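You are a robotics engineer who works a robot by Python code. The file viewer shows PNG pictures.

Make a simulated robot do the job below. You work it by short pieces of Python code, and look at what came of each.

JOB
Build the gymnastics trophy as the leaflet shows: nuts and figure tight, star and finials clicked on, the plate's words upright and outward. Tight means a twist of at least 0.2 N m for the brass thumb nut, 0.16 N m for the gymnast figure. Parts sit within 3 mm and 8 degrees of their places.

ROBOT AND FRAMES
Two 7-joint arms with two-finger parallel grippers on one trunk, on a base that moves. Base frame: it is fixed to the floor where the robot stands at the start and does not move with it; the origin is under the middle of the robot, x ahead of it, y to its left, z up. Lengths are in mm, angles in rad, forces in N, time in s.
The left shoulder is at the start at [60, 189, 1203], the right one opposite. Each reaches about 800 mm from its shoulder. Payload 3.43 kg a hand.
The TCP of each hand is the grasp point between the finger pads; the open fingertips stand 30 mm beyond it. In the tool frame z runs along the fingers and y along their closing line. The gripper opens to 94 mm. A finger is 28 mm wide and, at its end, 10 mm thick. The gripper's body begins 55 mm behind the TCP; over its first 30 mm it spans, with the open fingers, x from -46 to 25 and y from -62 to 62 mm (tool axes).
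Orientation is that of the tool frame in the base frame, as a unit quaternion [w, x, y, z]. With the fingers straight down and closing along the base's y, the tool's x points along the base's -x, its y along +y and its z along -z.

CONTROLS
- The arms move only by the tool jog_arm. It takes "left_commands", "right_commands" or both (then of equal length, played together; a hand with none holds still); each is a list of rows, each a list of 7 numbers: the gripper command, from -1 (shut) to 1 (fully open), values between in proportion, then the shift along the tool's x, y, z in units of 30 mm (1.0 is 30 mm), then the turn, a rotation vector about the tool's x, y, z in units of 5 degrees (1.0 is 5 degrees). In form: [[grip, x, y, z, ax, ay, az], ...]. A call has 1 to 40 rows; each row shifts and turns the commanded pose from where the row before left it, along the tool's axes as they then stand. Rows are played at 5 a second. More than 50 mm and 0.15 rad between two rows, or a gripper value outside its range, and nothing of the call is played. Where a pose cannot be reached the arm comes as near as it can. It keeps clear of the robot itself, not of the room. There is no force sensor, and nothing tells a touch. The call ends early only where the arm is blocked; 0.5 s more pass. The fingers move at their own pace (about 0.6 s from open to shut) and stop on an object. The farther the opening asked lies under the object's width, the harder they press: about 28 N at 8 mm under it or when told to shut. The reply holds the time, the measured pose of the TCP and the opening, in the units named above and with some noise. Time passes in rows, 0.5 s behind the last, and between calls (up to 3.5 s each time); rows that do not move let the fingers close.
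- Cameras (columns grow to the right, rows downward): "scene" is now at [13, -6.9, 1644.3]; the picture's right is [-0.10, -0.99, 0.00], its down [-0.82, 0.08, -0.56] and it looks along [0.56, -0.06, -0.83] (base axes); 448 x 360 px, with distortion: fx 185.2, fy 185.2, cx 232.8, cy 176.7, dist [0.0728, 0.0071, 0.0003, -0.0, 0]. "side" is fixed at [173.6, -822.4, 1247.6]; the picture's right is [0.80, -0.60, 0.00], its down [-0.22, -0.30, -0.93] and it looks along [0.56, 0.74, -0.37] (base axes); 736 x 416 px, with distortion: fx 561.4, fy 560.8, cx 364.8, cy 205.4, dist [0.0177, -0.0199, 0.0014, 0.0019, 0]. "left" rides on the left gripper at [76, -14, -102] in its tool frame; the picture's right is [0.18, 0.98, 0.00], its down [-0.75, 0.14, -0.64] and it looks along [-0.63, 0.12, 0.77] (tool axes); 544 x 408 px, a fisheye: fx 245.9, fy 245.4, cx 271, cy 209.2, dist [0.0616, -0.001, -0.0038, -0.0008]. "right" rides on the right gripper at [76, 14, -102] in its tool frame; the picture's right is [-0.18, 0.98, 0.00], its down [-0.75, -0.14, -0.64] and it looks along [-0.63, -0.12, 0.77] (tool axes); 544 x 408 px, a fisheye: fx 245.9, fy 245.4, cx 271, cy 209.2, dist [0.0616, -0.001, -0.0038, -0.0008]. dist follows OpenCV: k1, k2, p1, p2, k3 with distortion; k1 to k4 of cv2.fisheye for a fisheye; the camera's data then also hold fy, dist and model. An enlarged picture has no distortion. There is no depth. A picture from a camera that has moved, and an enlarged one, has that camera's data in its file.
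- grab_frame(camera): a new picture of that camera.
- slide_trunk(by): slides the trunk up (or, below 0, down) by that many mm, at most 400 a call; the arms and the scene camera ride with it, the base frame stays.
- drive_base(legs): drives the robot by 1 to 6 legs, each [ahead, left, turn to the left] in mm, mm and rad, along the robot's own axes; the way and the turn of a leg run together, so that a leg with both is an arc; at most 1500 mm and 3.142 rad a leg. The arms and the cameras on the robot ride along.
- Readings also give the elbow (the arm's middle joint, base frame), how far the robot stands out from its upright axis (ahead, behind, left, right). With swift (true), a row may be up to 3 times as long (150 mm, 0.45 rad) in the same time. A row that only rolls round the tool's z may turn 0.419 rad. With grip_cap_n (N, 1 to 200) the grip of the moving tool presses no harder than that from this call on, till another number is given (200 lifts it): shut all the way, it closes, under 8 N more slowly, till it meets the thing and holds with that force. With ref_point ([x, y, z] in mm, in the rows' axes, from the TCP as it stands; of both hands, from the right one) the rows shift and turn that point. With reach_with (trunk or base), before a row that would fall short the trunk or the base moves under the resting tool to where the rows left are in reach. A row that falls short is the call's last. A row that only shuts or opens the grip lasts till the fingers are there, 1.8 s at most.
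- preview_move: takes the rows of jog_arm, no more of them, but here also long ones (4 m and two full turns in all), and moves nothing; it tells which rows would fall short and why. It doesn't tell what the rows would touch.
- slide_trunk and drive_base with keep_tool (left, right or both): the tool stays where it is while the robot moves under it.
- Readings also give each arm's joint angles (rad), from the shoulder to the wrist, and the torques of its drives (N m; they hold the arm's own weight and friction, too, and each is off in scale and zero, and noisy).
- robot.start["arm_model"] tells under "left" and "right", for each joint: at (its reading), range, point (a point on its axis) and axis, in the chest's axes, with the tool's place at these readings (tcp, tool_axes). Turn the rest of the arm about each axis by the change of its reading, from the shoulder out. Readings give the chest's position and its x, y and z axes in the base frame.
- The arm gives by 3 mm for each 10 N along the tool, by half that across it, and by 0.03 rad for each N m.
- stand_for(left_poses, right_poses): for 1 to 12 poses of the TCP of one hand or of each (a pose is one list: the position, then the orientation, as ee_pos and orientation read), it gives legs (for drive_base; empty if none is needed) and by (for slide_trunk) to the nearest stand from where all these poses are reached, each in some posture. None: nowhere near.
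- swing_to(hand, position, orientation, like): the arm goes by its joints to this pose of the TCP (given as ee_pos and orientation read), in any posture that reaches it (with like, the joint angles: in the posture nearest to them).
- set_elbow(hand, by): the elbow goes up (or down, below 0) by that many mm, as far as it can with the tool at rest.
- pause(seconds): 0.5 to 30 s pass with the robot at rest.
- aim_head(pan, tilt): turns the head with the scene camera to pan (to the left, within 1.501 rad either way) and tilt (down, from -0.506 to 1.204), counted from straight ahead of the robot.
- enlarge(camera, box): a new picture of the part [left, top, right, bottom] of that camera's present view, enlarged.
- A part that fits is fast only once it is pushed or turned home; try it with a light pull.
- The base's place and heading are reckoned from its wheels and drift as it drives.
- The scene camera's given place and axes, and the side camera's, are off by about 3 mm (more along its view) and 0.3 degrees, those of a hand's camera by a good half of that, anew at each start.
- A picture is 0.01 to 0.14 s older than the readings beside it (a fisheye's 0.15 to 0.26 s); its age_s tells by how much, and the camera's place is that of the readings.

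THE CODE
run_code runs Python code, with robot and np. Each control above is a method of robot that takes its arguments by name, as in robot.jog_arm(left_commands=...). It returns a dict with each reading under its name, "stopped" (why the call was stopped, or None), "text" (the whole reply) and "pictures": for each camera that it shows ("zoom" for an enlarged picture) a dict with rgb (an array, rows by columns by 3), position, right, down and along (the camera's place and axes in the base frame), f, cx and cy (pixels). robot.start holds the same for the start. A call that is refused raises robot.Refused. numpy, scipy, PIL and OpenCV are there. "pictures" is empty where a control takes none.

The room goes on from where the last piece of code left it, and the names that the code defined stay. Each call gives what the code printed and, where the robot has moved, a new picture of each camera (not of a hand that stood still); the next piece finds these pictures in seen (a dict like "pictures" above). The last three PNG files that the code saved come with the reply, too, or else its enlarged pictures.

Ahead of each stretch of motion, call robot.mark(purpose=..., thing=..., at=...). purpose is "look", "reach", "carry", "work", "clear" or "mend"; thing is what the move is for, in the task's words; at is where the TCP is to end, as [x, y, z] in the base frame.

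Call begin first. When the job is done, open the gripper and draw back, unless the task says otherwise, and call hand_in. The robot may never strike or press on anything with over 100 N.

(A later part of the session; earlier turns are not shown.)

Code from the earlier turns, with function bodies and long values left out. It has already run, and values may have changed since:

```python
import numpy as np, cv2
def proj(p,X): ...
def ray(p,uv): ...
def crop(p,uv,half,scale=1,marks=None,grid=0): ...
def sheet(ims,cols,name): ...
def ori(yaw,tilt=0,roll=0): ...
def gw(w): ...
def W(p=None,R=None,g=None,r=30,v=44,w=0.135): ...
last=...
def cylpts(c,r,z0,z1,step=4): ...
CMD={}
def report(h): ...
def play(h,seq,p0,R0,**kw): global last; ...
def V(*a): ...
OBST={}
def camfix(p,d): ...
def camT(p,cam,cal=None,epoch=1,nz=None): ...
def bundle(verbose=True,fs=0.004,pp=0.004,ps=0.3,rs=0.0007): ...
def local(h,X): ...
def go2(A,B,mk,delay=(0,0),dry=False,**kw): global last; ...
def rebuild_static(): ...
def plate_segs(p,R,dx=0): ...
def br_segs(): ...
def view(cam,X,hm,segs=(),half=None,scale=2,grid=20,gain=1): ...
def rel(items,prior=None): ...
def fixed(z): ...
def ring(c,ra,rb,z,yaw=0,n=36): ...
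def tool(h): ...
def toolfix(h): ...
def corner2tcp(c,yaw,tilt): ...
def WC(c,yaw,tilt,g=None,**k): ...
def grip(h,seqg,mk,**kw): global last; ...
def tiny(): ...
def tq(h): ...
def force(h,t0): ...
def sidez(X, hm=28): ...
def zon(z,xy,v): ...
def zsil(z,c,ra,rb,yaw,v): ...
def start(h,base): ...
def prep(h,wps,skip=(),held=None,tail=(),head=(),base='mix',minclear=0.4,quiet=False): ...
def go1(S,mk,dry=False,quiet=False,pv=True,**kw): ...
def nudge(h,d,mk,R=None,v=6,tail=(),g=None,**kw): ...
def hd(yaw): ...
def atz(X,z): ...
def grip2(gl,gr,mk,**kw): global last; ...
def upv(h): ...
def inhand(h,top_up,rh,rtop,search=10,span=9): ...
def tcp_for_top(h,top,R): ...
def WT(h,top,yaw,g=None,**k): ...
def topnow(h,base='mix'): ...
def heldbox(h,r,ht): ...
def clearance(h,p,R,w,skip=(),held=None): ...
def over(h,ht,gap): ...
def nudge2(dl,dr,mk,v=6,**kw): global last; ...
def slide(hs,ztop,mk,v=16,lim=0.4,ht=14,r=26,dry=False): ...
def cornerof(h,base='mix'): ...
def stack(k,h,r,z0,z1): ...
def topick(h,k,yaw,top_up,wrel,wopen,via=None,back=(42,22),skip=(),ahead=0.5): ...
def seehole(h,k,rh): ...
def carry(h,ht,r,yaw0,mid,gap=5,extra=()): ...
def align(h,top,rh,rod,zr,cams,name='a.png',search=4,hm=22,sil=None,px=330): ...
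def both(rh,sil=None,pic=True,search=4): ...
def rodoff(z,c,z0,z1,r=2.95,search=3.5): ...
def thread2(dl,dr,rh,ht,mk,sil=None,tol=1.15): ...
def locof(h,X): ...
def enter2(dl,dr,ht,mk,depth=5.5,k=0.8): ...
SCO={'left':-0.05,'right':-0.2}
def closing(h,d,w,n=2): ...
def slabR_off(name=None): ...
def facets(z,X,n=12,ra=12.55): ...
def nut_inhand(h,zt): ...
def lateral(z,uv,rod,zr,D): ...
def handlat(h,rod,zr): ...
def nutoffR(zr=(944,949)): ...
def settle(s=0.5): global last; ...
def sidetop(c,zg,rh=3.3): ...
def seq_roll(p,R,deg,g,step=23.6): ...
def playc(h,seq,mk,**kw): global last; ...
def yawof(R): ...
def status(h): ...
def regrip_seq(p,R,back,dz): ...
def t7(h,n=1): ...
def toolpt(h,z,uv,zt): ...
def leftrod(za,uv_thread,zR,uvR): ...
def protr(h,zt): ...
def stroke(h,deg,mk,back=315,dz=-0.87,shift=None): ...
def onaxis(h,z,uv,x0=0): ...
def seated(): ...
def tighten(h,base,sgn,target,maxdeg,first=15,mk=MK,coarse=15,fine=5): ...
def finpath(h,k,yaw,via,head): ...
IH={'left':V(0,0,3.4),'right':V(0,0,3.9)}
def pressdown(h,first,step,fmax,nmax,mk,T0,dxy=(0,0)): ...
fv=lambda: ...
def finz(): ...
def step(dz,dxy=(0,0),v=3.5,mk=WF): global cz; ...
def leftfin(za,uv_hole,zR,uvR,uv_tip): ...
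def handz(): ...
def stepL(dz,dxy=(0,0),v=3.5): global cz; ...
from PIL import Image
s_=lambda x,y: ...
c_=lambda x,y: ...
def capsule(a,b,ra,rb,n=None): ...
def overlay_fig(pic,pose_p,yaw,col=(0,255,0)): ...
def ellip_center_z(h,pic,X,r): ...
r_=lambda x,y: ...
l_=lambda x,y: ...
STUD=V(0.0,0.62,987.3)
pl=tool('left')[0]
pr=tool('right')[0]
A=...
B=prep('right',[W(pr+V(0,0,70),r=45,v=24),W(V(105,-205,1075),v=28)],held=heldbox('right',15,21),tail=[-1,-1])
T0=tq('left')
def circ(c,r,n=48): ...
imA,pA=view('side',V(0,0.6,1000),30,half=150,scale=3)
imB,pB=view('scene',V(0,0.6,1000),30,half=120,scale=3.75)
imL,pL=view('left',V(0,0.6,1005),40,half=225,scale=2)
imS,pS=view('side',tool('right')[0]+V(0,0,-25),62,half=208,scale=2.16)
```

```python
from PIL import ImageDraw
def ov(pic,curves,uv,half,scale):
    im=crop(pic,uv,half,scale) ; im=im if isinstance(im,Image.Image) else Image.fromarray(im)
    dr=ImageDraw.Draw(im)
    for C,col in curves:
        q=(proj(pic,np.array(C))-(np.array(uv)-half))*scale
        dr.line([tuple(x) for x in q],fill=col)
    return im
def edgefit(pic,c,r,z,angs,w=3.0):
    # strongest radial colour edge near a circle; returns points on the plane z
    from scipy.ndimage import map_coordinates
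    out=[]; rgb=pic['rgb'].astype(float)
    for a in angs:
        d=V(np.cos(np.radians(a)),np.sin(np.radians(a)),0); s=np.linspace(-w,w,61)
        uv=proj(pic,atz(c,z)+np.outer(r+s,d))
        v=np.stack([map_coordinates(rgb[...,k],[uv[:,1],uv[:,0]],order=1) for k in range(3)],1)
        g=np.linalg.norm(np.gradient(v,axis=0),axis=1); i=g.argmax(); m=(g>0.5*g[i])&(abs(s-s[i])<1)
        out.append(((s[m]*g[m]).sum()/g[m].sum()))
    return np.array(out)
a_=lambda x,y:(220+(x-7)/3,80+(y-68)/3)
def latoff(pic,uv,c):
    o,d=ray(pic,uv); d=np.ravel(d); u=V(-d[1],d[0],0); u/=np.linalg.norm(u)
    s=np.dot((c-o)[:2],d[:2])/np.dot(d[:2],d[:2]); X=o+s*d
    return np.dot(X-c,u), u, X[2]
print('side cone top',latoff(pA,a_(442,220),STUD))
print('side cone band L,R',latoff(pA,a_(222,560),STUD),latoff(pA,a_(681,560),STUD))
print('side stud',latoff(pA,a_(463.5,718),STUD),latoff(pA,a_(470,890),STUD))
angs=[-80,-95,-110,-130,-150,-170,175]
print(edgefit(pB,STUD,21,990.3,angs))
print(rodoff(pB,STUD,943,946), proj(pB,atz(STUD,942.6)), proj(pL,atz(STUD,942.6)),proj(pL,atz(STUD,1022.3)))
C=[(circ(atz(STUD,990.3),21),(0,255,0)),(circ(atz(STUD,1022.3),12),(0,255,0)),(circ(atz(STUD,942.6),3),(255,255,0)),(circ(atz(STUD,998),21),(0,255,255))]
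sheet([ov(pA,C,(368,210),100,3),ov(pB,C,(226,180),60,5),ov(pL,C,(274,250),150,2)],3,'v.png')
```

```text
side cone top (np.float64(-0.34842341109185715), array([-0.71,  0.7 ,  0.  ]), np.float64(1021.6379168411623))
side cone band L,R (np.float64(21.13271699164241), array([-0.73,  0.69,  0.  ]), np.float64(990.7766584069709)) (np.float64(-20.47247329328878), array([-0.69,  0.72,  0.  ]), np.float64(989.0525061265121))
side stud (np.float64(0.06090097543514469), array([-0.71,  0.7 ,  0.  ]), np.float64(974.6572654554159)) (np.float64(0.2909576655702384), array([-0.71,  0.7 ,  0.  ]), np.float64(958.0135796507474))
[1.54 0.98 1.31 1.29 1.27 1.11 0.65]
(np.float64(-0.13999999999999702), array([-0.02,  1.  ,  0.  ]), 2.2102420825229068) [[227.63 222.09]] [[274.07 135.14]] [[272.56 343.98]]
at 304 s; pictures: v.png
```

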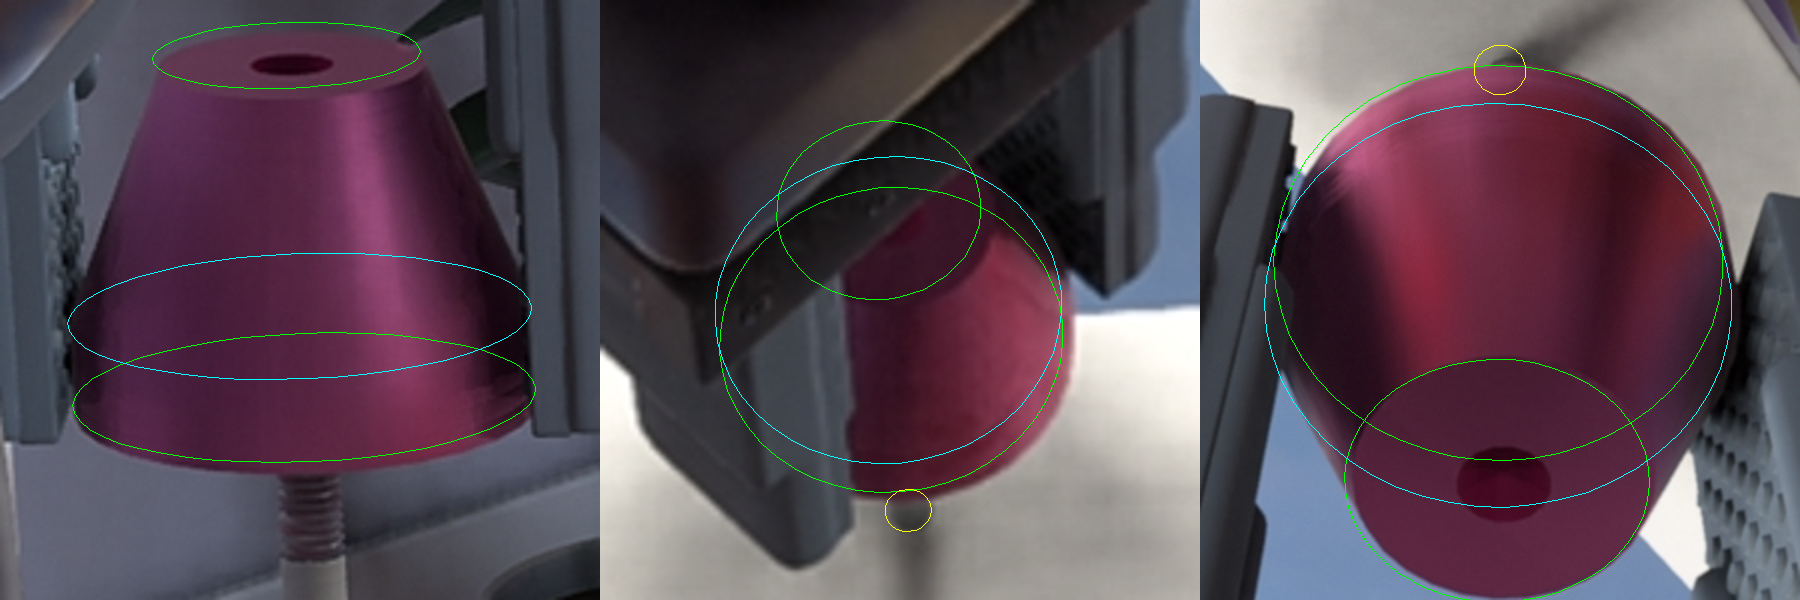

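```python
p0=CMD['left'][0]; z0=tool('left')[0][2]
go1(prep('left',[W(p0+V(0.4,0.7,-1.0),v=3,r=0.1),W(p0+V(0.4,0.7,-7),v=3.5)],base='cmd',minclear=-99,quiet=True),('carry','cone'),quiet=True,pv=False)
print(tool('left')[0], z0-tool('left')[0][2], force('left',T0), last['left_width'])
imA,pA=view('side',V(0,0.6,1000),30,half=150,scale=2)
sheet([imA],1,'v.png')
```

```text
[   0.95    0.53 1014.93] 7.298009213196337 [ 0.18 -0.17  0.32] 40.8
at 305 s; pictures: scene, left, side, v.png
```

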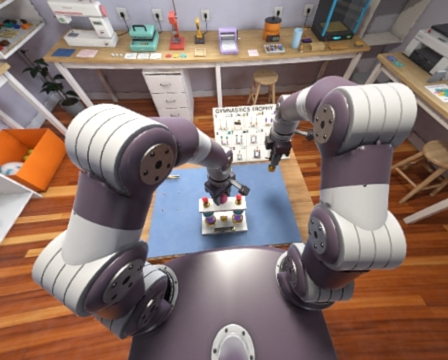

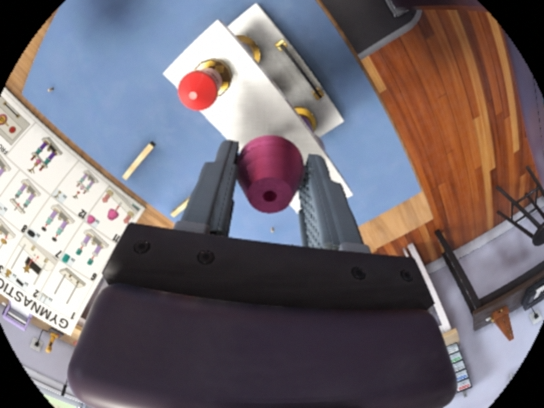

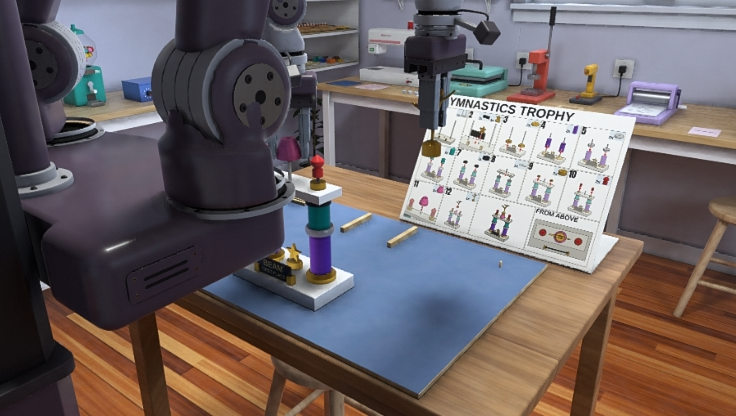

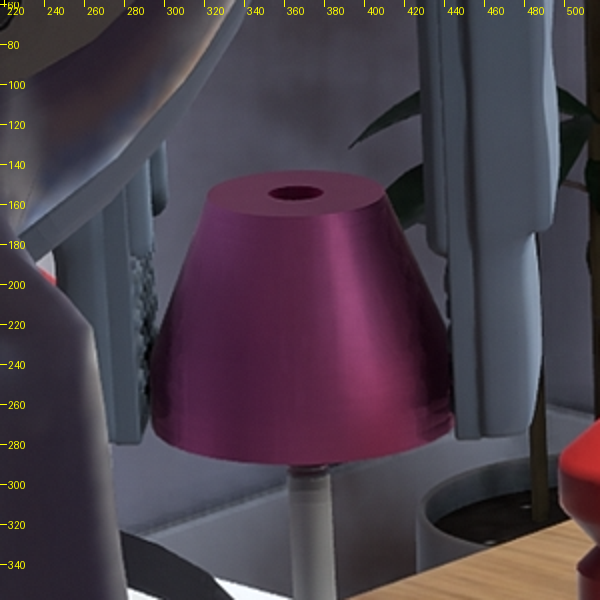

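```python
p0=CMD['left'][0]
go1(prep('left',[W(atz(p0,979),v=12,r=0.1),W(atz(p0,974.4),v=3)],base='cmd',skip=('sstud','slab'),held=heldbox('left',21,32)),('carry','cone'),quiet=True)
print(tool('left')[0], CMD['left'][0], force('left',T0), last['left_width'])
imA,pA=view('side',V(0,0.6,965),30,half=150,scale=2)
imB,pB=view('scene',V(0,0.6,965),30,half=120,scale=2.5)
imL,pL=view('left',V(0,0.6,965),40,half=200,scale=1.5)
sheet([imA,imB,imL],3,'v.png')
```

```text
left 6 rows; near: {}
[ -0.83   0.87 974.98] [  0.12   1.34 974.4 ] [-0.65 -2.08 -3.78] 40.8
at 307 s; pictures: scene, left, side, v.png
```

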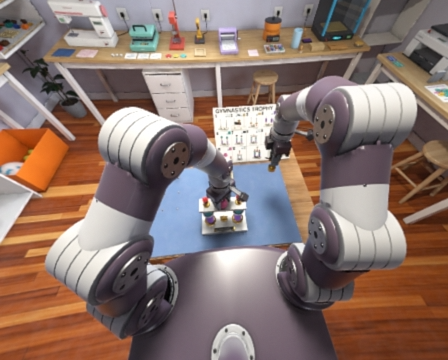

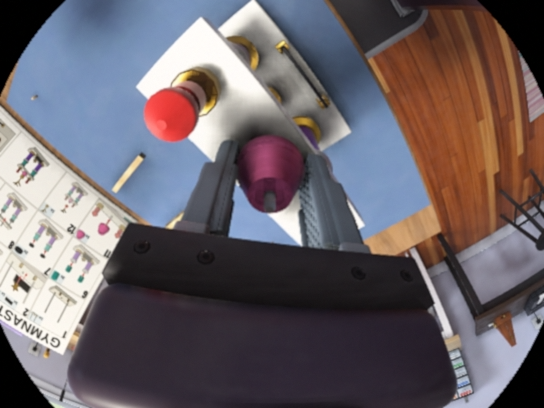

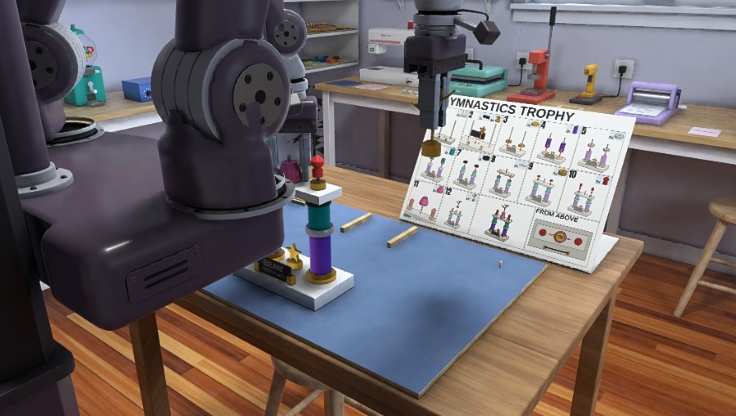

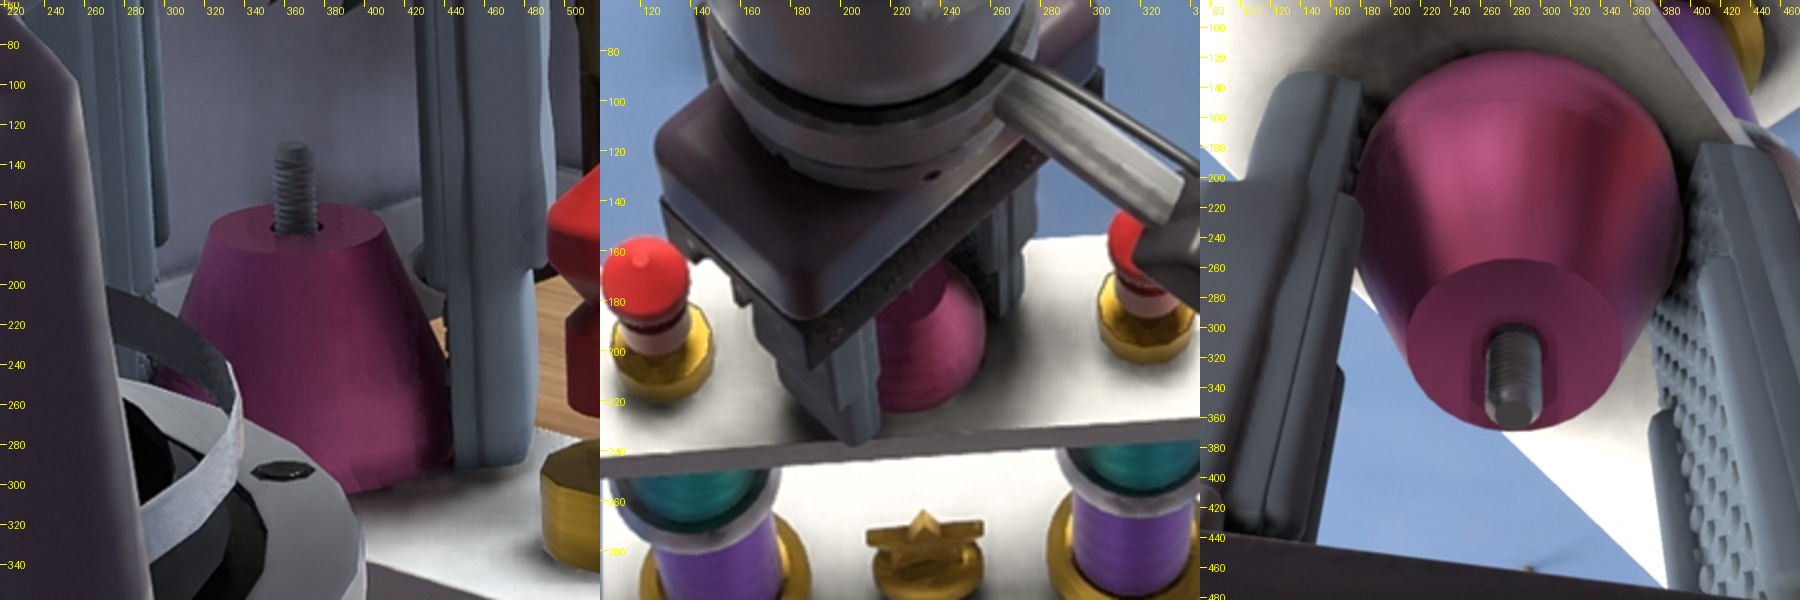

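```python
pr,Rr=tool('right')
imR,pR=view('right',pr+V(0,-5,0),42,half=240,scale=2)
imS,pS=view('side',pr+V(0,0,-50),36,half=160,scale=3)
imC,pC=view('scene',pr+V(0,0,-60),30,half=120,scale=4)
sheet([imR,imS,imC],2,'v.png')
print(pr)
```

```text
[ 104.28 -204.92 1074.47]
at 307 s; pictures: v.png
```

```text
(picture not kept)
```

```python
from scipy.ndimage import map_coordinates
def silpts(pic,c,r,h):
    o=pic['position']; v=(o-c)[:2]; a0=np.arctan2(v[1],v[0]); al=np.arccos(r/np.linalg.norm(v))
    P=[];N=[]
    for a in np.linspace(a0-al*0.9,a0+al*0.9,15):
        d=V(np.cos(a),np.sin(a),0); P.append(c+r*d); N.append((d,V(-d[1],d[0],0),'arc'))
    for sg in(-1,1):
        a=a0+sg*al; d=V(np.cos(a),np.sin(a),0)
        for z in np.linspace(2,h-2,6): P.append(c+r*d+V(0,0,z)); N.append((d,V(0,0,1),'side'))
    return P,N
def fitbase(pics,c,r=14.75,h=16,w=2.5,use=None,fitr=False,name='fit.png',iters=3,verbose=True,prior=None):
    c=np.array(c,float)
    for it in range(iters):
        A=[];b=[];pts={}
        for k,pic in pics.items():
            rgb=pic['rgb'].astype(float); G=(rgb[...,1]-rgb[...,2]+0.3*(rgb[...,0]-rgb[...,2]))/(rgb.sum(2)+30)
            P,N=silpts(pic,c,r,h); pts[k]=[]
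            for i,(X,(d,tg,kind)) in enumerate(zip(P,N)):
                if use and k in use and not use[k](i,kind): continue
                uv=proj(pic,X)[0]; t2=proj(pic,X+tg*0.1)[0]-uv; n2=np.array([t2[1],-t2[0]]); n2/=np.linalg.norm(n2)
                if np.dot(proj(pic,X+d*0.1)[0]-uv,n2)<0: n2=-n2
                ppm=pic['f']/np.linalg.norm(X-pic['position']); s=np.linspace(-w,w,51)*ppm
                g=-np.gradient(map_coordinates(G,[uv[1]+s*n2[1],uv[0]+s*n2[0]],order=1))
                from scipy.ndimage import gaussian_filter1d
                g=gaussian_filter1d(g,1.5); j=g.argmax()
                if g[j]<0.004 or j in(0,50): continue
                m=(g>0.5*g[j])&(abs(np.arange(51)-j)<8); e=(s[m]*g[m]).sum()/g[m].sum()
                Jm=[np.dot(proj(pic,X+q*0.1)[0]-uv,n2)/0.1 for q in (V(1,0,0),V(0,1,0),V(0,0,1),d)]
                A.append(np.array(Jm)/ppm); b.append(e/ppm); pts[k].append(uv+e*n2)
        A=np.array(A); b=np.array(b); wgt=np.ones(len(b))
        if not fitr: A=A[:,:3]
        for _ in range(5):
            x=np.linalg.solve((A.T*wgt)@A+1e-3*np.eye(A.shape[1]),(A.T*wgt)@b); res=b-A@x; wgt=1/(1+(res/0.25)**2)
        c+=x[:3]
        if fitr: r+=x[3]
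        w=max(w*0.7,1.2)
    ims=[]
    for k,pic in pics.items():
        uv=proj(pic,c+V(0,0,5))[0].round(); half=int(30*pic['f']/np.linalg.norm(c-pic['position'])); sc=300/half
        im=ov(pic,[(circ(c,r),(0,255,0)),(circ(c+V(0,0,h),r),(0,255,0))],uv,half,sc); dr=ImageDraw.Draw(im)
        for q in pts[k]:
            q=(q+0.5-(uv-half))*sc; dr.ellipse([q[0]-2,q[1]-2,q[0]+2,q[1]+2],fill=(255,0,0))
        ims.append(im.resize((600,600)))
    if name: sheet(ims,3,name)
    if verbose: print('fit',c,round(r,2),'n',len(b),'med res',round(np.median(abs(res)),2))
    return c,r
c,r=fitbase({'side':pS,'scene':pC},pr+V(0,1,-75.7),fitr=True)
print(c-pr)
c2,r2=fitbase({'side':pS,'scene':pC,'right':pR},c,r=r,fitr=False)
print(c2-pr)
r_=lambda x,y:(60+(x-56)/2,60+(y-38)/2)
print(toolpt('right',pR,r_(464,643),-26.3),toolpt('right',pR,r_(394,369),-26.7))
```

```text
fit [ 104.62 -204.95  999.46] 14.31 n 54 med res 0.11
[  0.34  -0.03 -75.01]
fit [ 104.26 -205.03  999.55] 14.31 n 79 med res 0.2
[ -0.02  -0.11 -74.92]
[  8.87  -0.46 -26.3 ] [ 33.38  -0.26 -26.7 ]
at 307 s; pictures: fit.png
```

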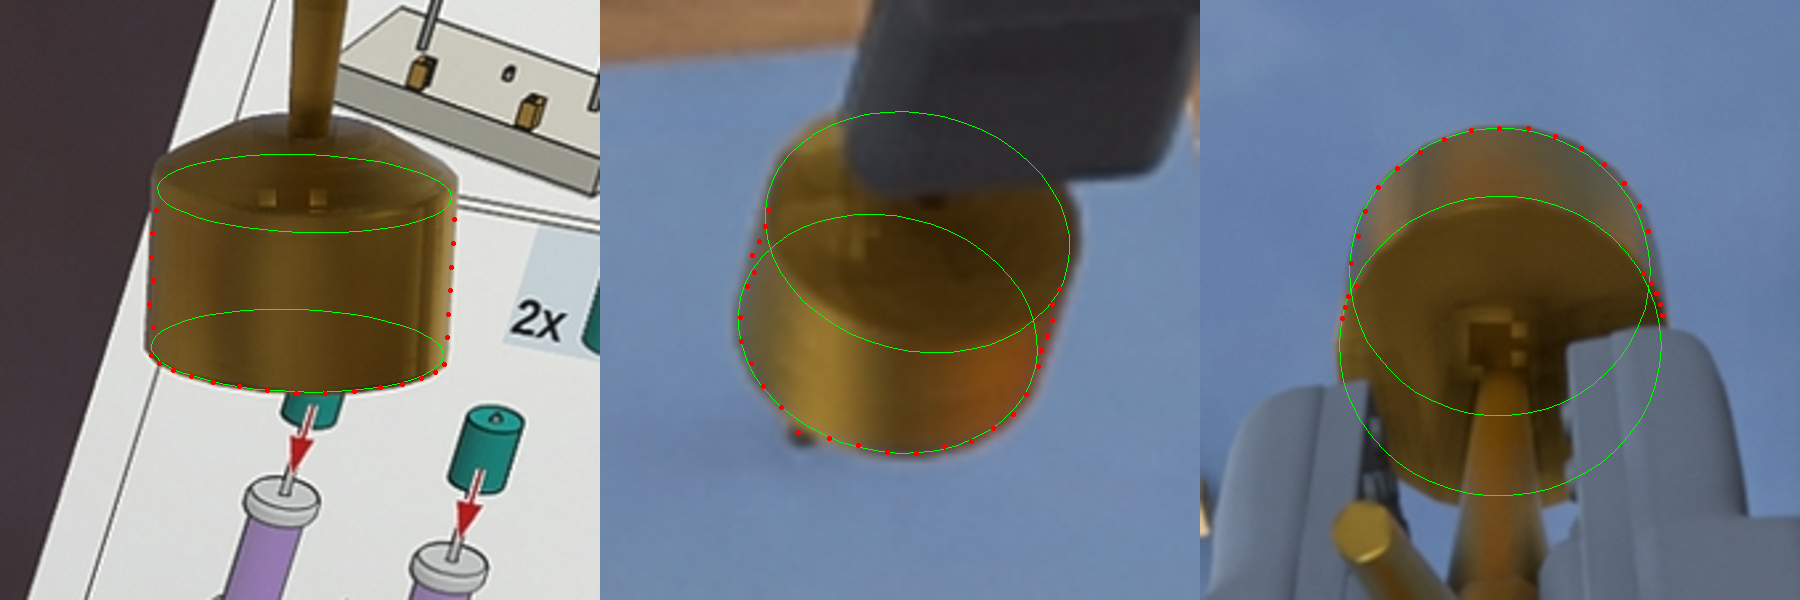

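```python
IH['right']=np.array([0,0,75.4-21])
OBST['coneT']=np.vstack([cylpts(STUD*[1,1,0],21,942.6,950),cylpts(STUD*[1,1,0],16.5,950,962),cylpts(STUD*[1,1,0],12,962,974.6)])
grip('left',[gw(51)]*2,('clear','cone'))
pl=CMD['left'][0]; pr=CMD['right'][0]
A=prep('left',[W(pl+V(0,0,85),g=gw(52),r=20,v=30),W(V(75,235,1085),ori(0),g=gw(60))],base='cmd')
B=prep('right',[W(V(45,-90,1095),r=40,v=34),W(atz(STUD,1092),r=14,v=26),WT('right',atz(STUD,987.3+3+21),90,v=12)],held=heldbox('right',15,21),tail=[-1,-1])
go2(A,B,('carry','gymnast figure'),delay=(0,5),dry=True)
tiny()
```

```text
left w 51.0 
left 13 rows; near: {'slab': (10.7, 'finger', 0), 'coneT': (4.8, 'finger', 0)}
right 14 rows; near: {'sstud': (4.5, 'held', 11)}
19 rows, hands apart 228 every row is in reach
at 307 s; pictures: scene, left, side, z.png
```

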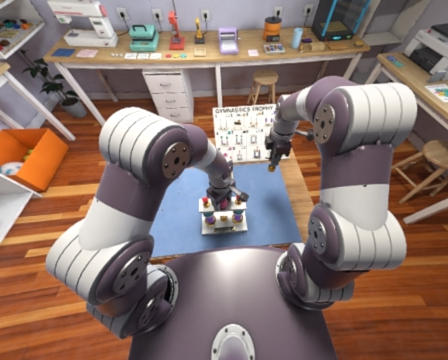

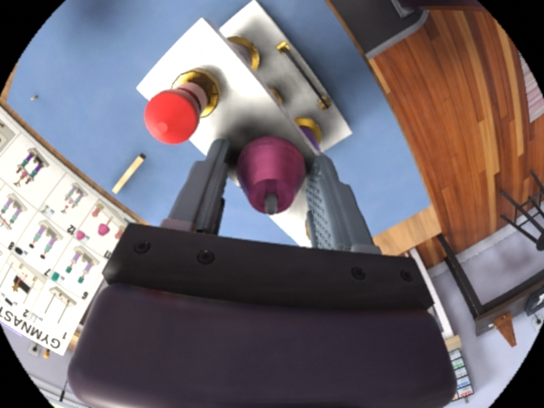

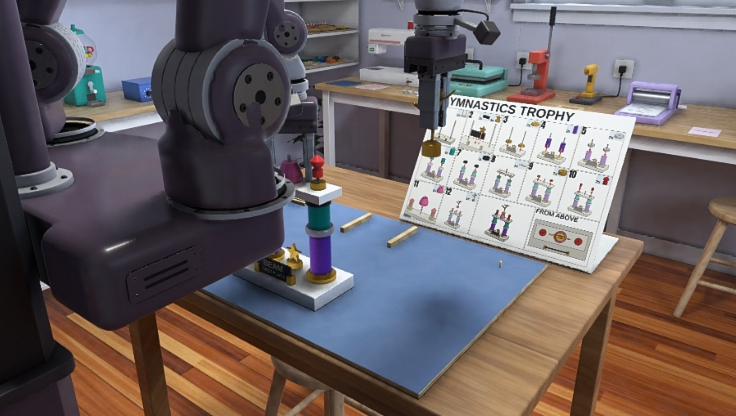

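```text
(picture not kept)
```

```python
go2(A,B,('carry','gymnast figure'),delay=(0,5))
status('right')
T0=tq('right')
pr=tool('right')[0]
imS,pS=view('side',V(0,0.6,990),30,half=140,scale=3)
imC,pC=view('scene',V(0,0.6,990),30,half=105,scale=4)
imR,pR=view('right',V(0,0.6,990),40,half=210,scale=2)
sheet([imS,imC,imR],2,'v.png')
c,r=fitbase({'side':pS,'scene':pC},pr+V(0,0,-75.2),r=14.35,fitr=False)
print(c-STUD, rodoff(pS,STUD,976,982))
```

```text
19 rows, hands apart 228 every row is in reach
left at [  73.57  233.5  1086.4 ] w 60.1 err [-1.43 -1.5   1.4 ] ang [ 0.34 -0.02  0.07] q [ 0.12  0.15  0.28  1.84 -0.01  0.87 -0.12] chest 1152.2 t 312.1 
right at [  -0.93    0.33 1064.18] w 13.3 err [-0.93 -0.29 -1.52] ang [ 0.07 -0.15 -0.13] q [-0.6   0.03  0.49  1.82  0.    0.8  -0.96] chest 1152.2 t 312.1 
right z 1064.2 xy [-0.93  0.33] yaw 89.9 (cmd 90.0) w 13.3 q7 -0.963 tq [-0.18 -8.51 -9.84 -3.98 -0.13  0.09  0.22] t 312.1
fit [ -2.02   0.18 989.33] 14.35 n 28 med res 0.48
[-2.02 -0.44  2.03] (np.float64(-1.4399999999999982), array([-0.71,  0.7 ,  0.  ]), 1.014496338740664)
at 312 s; pictures: scene, right, left, side, v.png, fit.png
```

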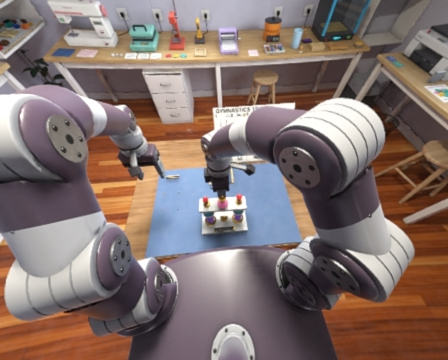

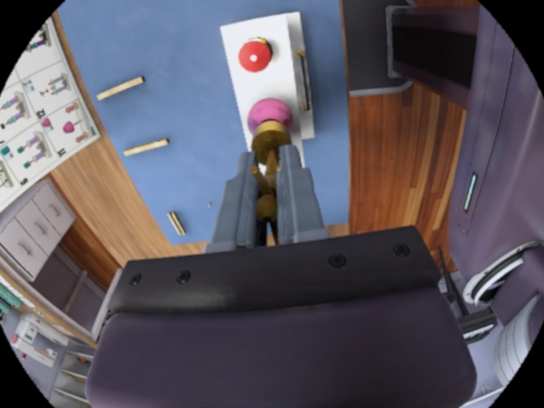

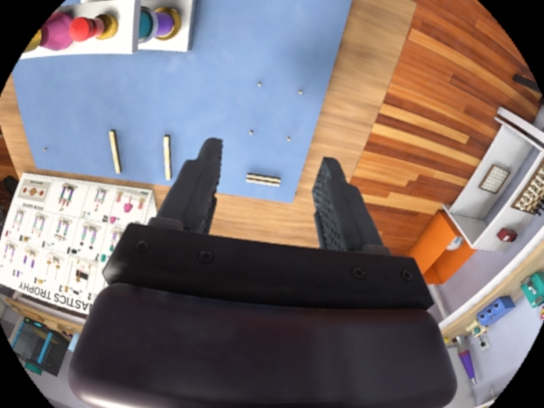

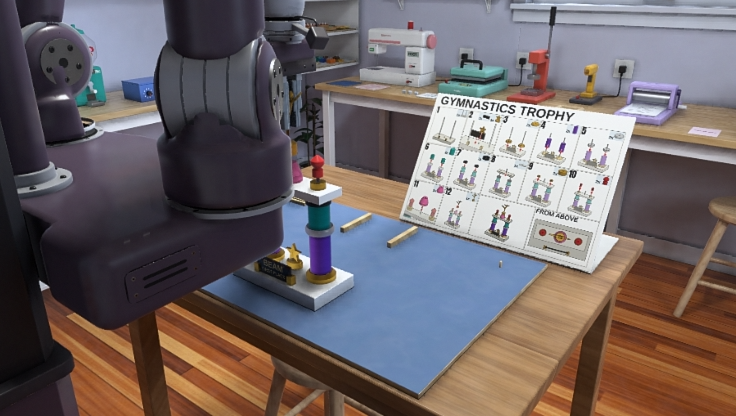

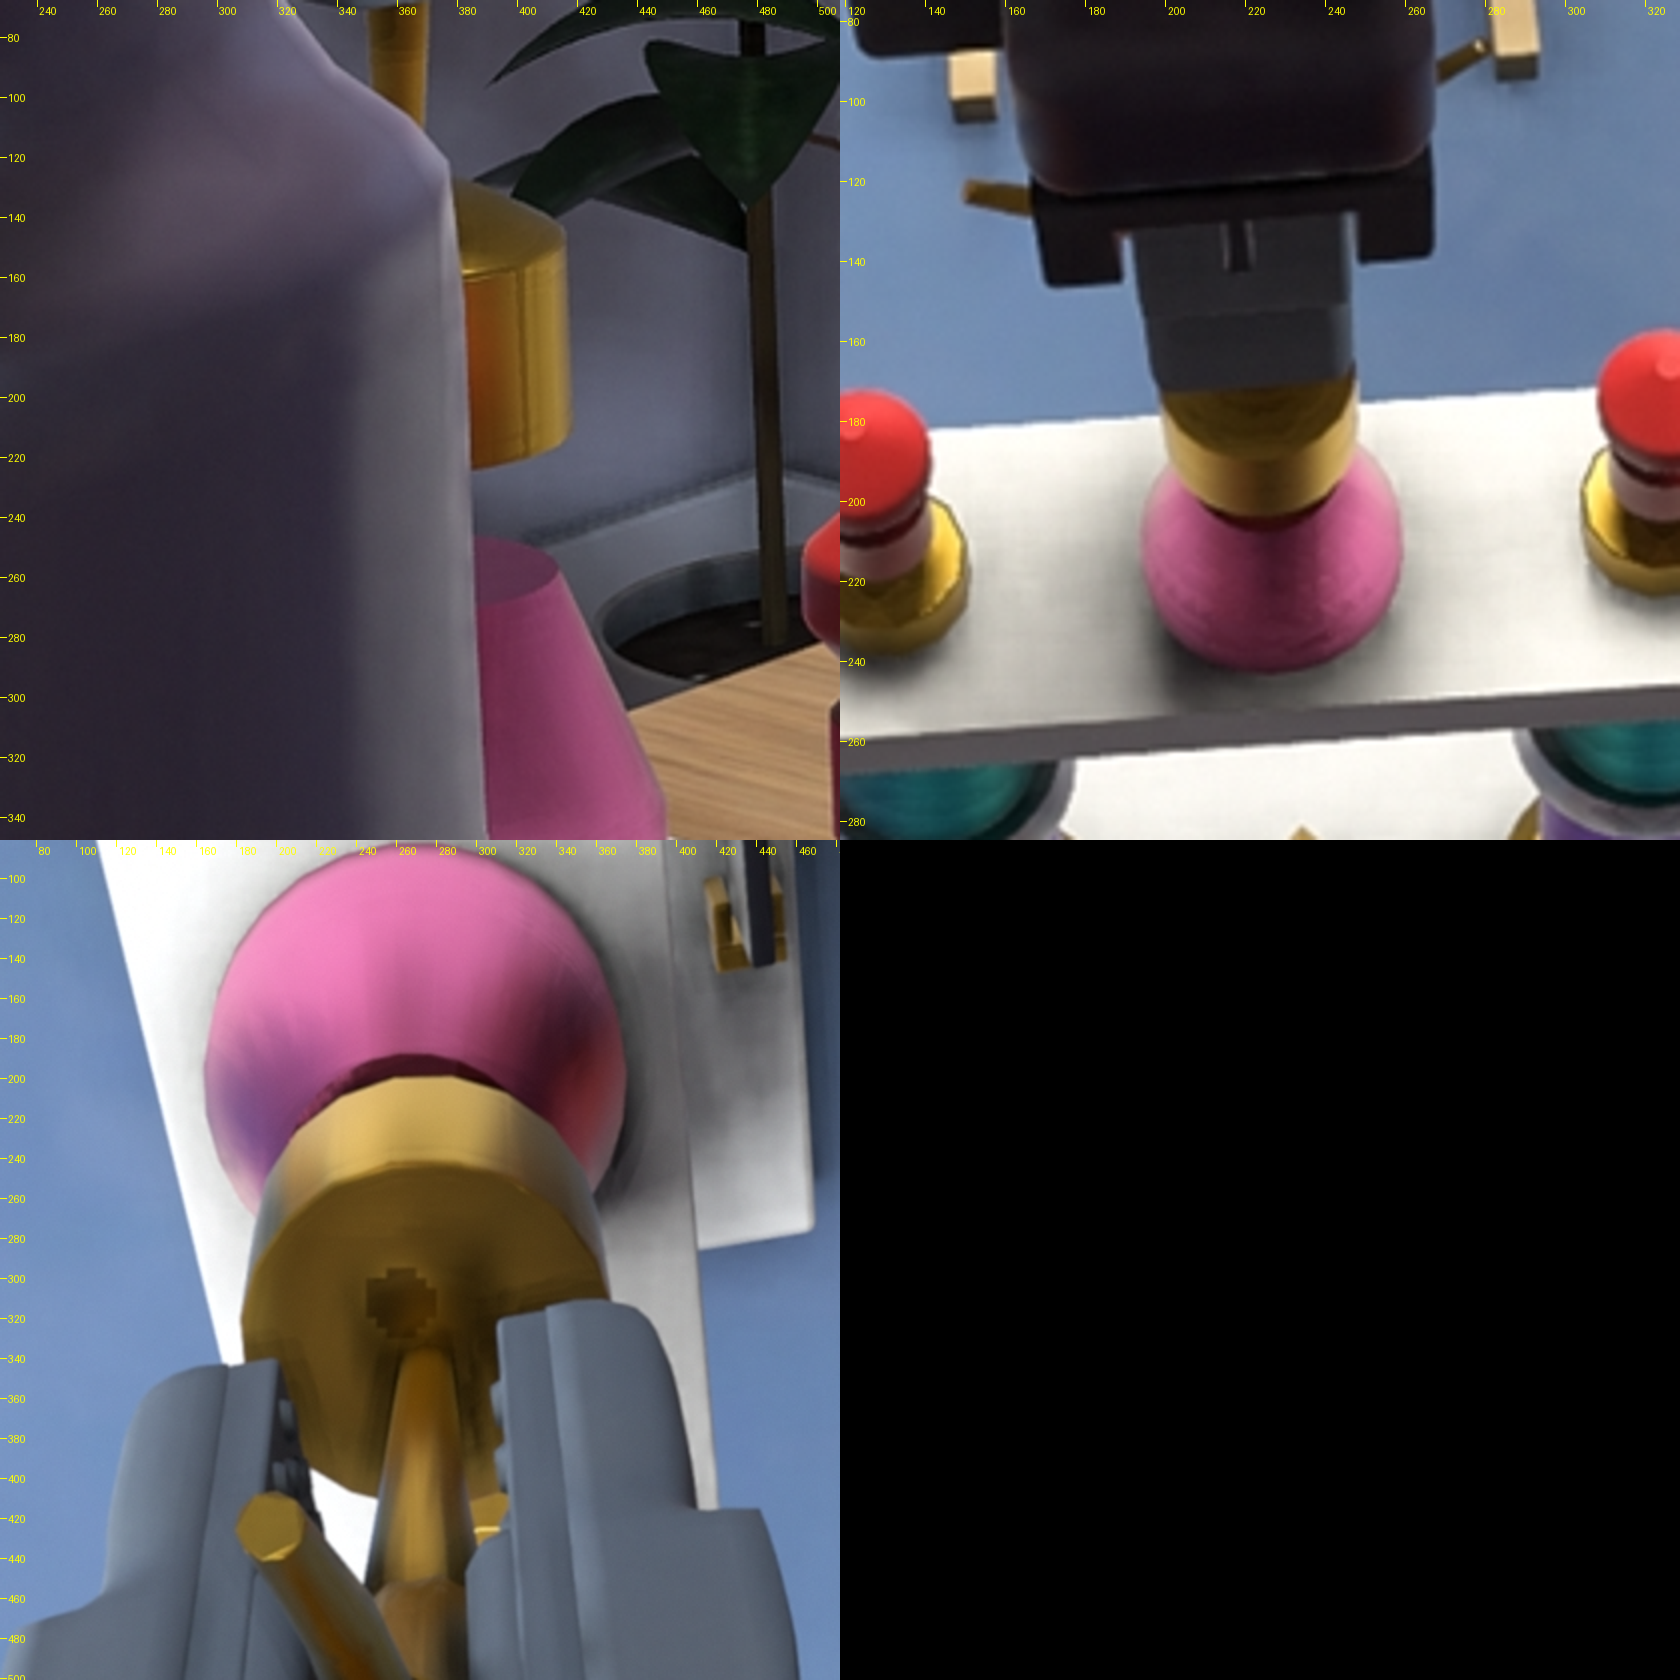

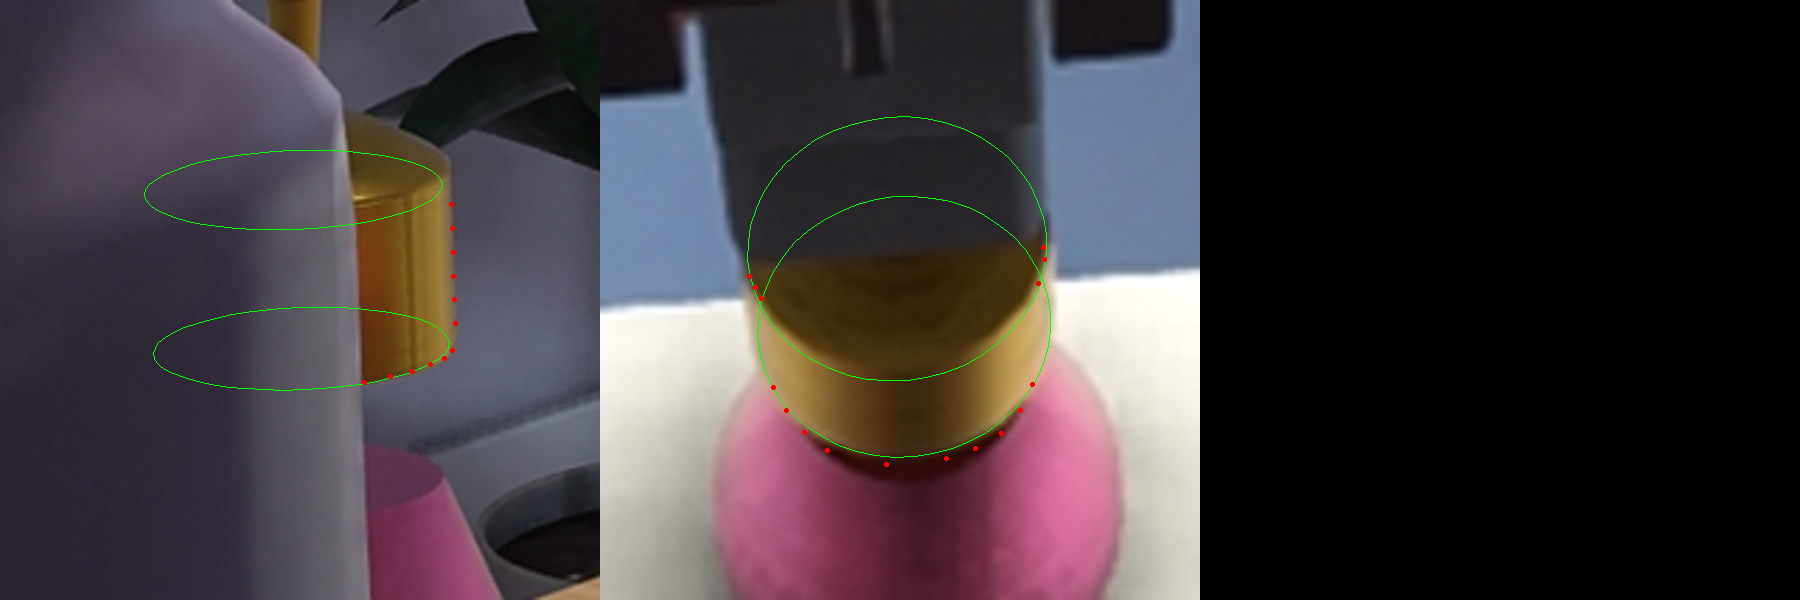

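```python
s_=lambda x,y:(240+(x-37)/3,80+(y-37)/3)
c_=lambda x,y:(140+(x-925)/4,80+(y-21)/4)
r_=lambda x,y:(80+(x-36)/2,100+(y-878)/2)
def lo(pic,uv): 
    a,u,z=latoff(pic,uv,STUD); return round(a,2),u.round(2)[:2],round(z,1)
print('side base R',lo(pS,s_(571,400)),lo(pS,s_(567,260)),'cone top R',lo(pS,s_(561,570)),'cone band R',lo(pS,s_(666,825)))
print('scene base',lo(pC,c_(1165,430)),lo(pC,c_(1358,420)),'cone',lo(pC,c_(1141,550)),lo(pC,c_(1403,535)))
print('right base',lo(pR,r_(241,1320)),lo(pR,r_(609,1298)),lo(pR,r_(258,1240)),lo(pR,r_(594,1210)),'cone',lo(pR,r_(205,1075)),lo(pR,r_(626,1075)))
print('side bottom z', [zon(pS,(0,0),0) if 0 else None])
print(tool('right')[0])
C=[(circ(atz(STUD,988.8),15),(0,255,0)),(circ(atz(STUD,1005.3),15),(0,255,0)),(circ(atz(STUD,974.6),12),(255,255,0)),(circ(atz(STUD,942.6),21),(0,255,255))]
sheet([ov(pS,C,(380,210),100,3),ov(pC,C,(226,200),50,6),ov(pR,C,(274,230),150,2)],3,'v.png')
```

```text
side base R (np.float64(-13.83), array([-0.7 ,  0.71]), np.float64(991.4)) (np.float64(-14.05), array([-0.7 ,  0.72]), np.float64(1004.7)) cone top R (np.float64(-12.19), array([-0.7 ,  0.71]), np.float64(975.2)) cone band R (np.float64(-20.79), array([-0.69,  0.72]), np.float64(950.1))
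scene base (np.float64(14.56), array([-0.06,  1.  ]), np.float64(990.9)) (np.float64(-15.02), array([0.03, 1.  ]), np.float64(988.0)) cone (np.float64(20.81), array([-0.08,  1.  ]), np.float64(952.6)) (np.float64(-21.27), array([0.05, 1.  ]), np.float64(948.7))
right base (np.float64(-14.41), array([-0.93,  0.36]), np.float64(1007.3)) (np.float64(15.42), array([-1.  , -0.02]), np.float64(1004.3)) (np.float64(-13.94), array([-0.94,  0.35]), np.float64(991.6)) (np.float64(15.32), array([-1.  , -0.02]), np.float64(986.7)) cone (np.float64(-21.09), array([-0.9 ,  0.44]), np.float64(961.3)) (np.float64(20.31), array([-1.  , -0.08]), np.float64(960.4))
side bottom z [None]
[  -0.93    0.33 1064.18]
at 312 s; pictures: v.png
```

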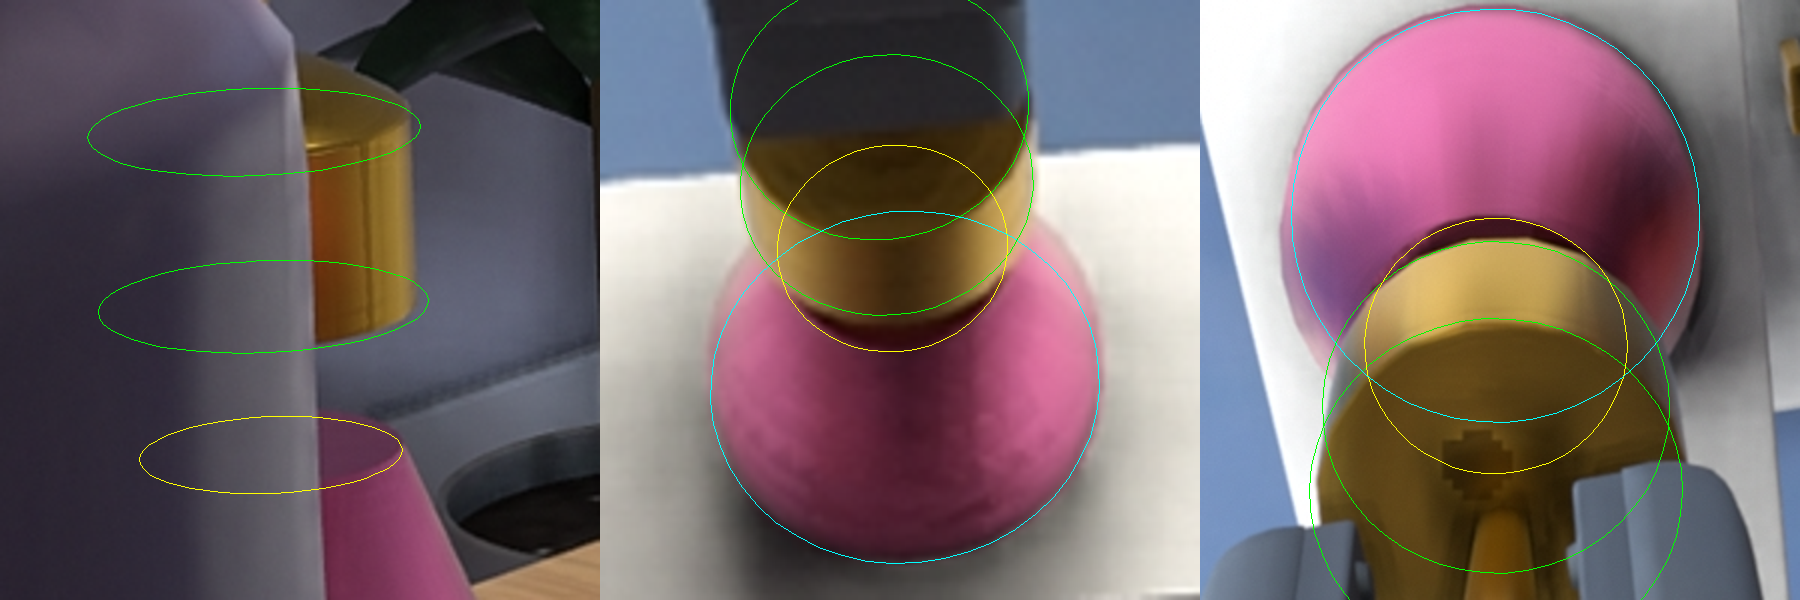

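```python
MF=('carry','gymnast figure')
p0=CMD['right'][0]
go1(prep('right',[W(p0+V(1.0,0.1,0),v=3)],base='cmd',minclear=-99,quiet=True),MF,quiet=True,pv=False)
print(CMD['right'][0],tool('right')[0],force('right',T0))
imS,pS=view('side',V(0,0.6,990),30,half=140,scale=3)
imC,pC=view('scene',V(0,0.6,990),30,half=105,scale=4)
imR,pR=view('right',V(0,0.6,990),40,half=210,scale=2)
sheet([ov(pS,C,(380,210),100,3),ov(pC,C,(226,200),50,6),ov(pR,C,(274,230),150,2)],3,'v.png')
```

```text
[   1.      0.72 1065.7 ] [   1.09    0.58 1064.14] [-0.65 -2.47  1.68]
at 313 s; pictures: scene, side, v.png
```

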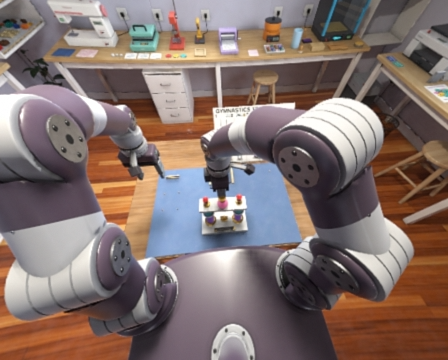

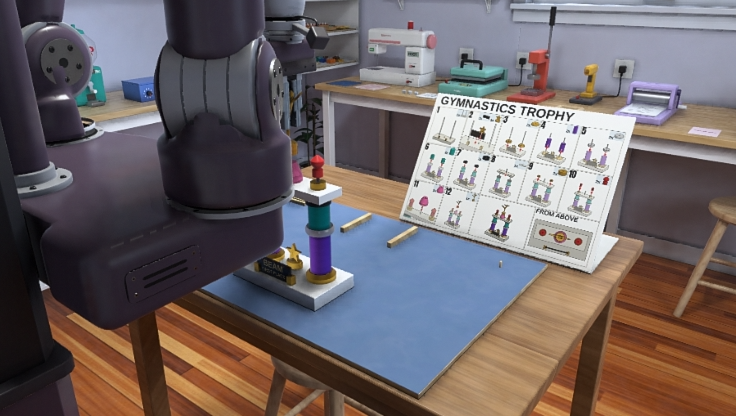

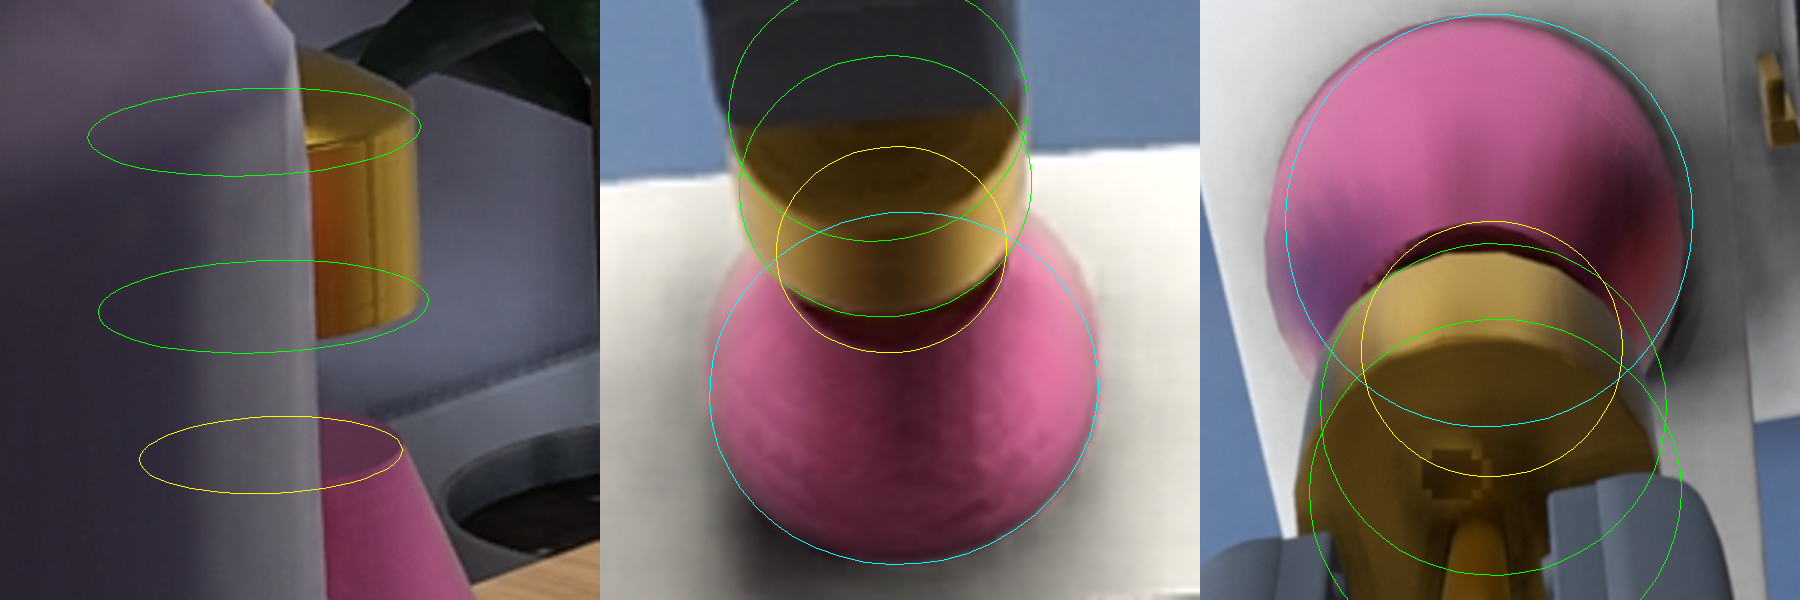

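```python
T0=(T0+tq('right'))/2
F_=pressdown('right',4.5,2.5,4.0,5,MF,T0,dxy=(0.1,-0.2))
print(CMD['right'][0],tool('right')[0],last['right_width'])
imS,pS=view('side',V(0,0.6,990),30,half=140,scale=3)
imC,pC=view('scene',V(0,0.6,990),30,half=105,scale=4)
imR,pR=view('right',V(0,0.6,990),40,half=210,scale=2)
sheet([ov(pS,C,(380,210),100,3),ov(pC,C,(226,200),50,6),ov(pR,C,(274,230),150,2)],3,'v.png')
```

```text
asked 4.5 went 3.4 F [-0.51 -0.44  0.48]
asked 7.0 went 6.6 F [-0.99 -0.32  0.99]
asked 9.5 went 9.2 F [-0.85 -0.16  0.63]
asked 12.0 went 9.6 F [ 1.3  -0.94 -5.19]
[   1.1     0.52 1053.7 ] [   0.03    0.26 1054.51] 13.3
at 315 s; pictures: scene, right, side, v.png
```

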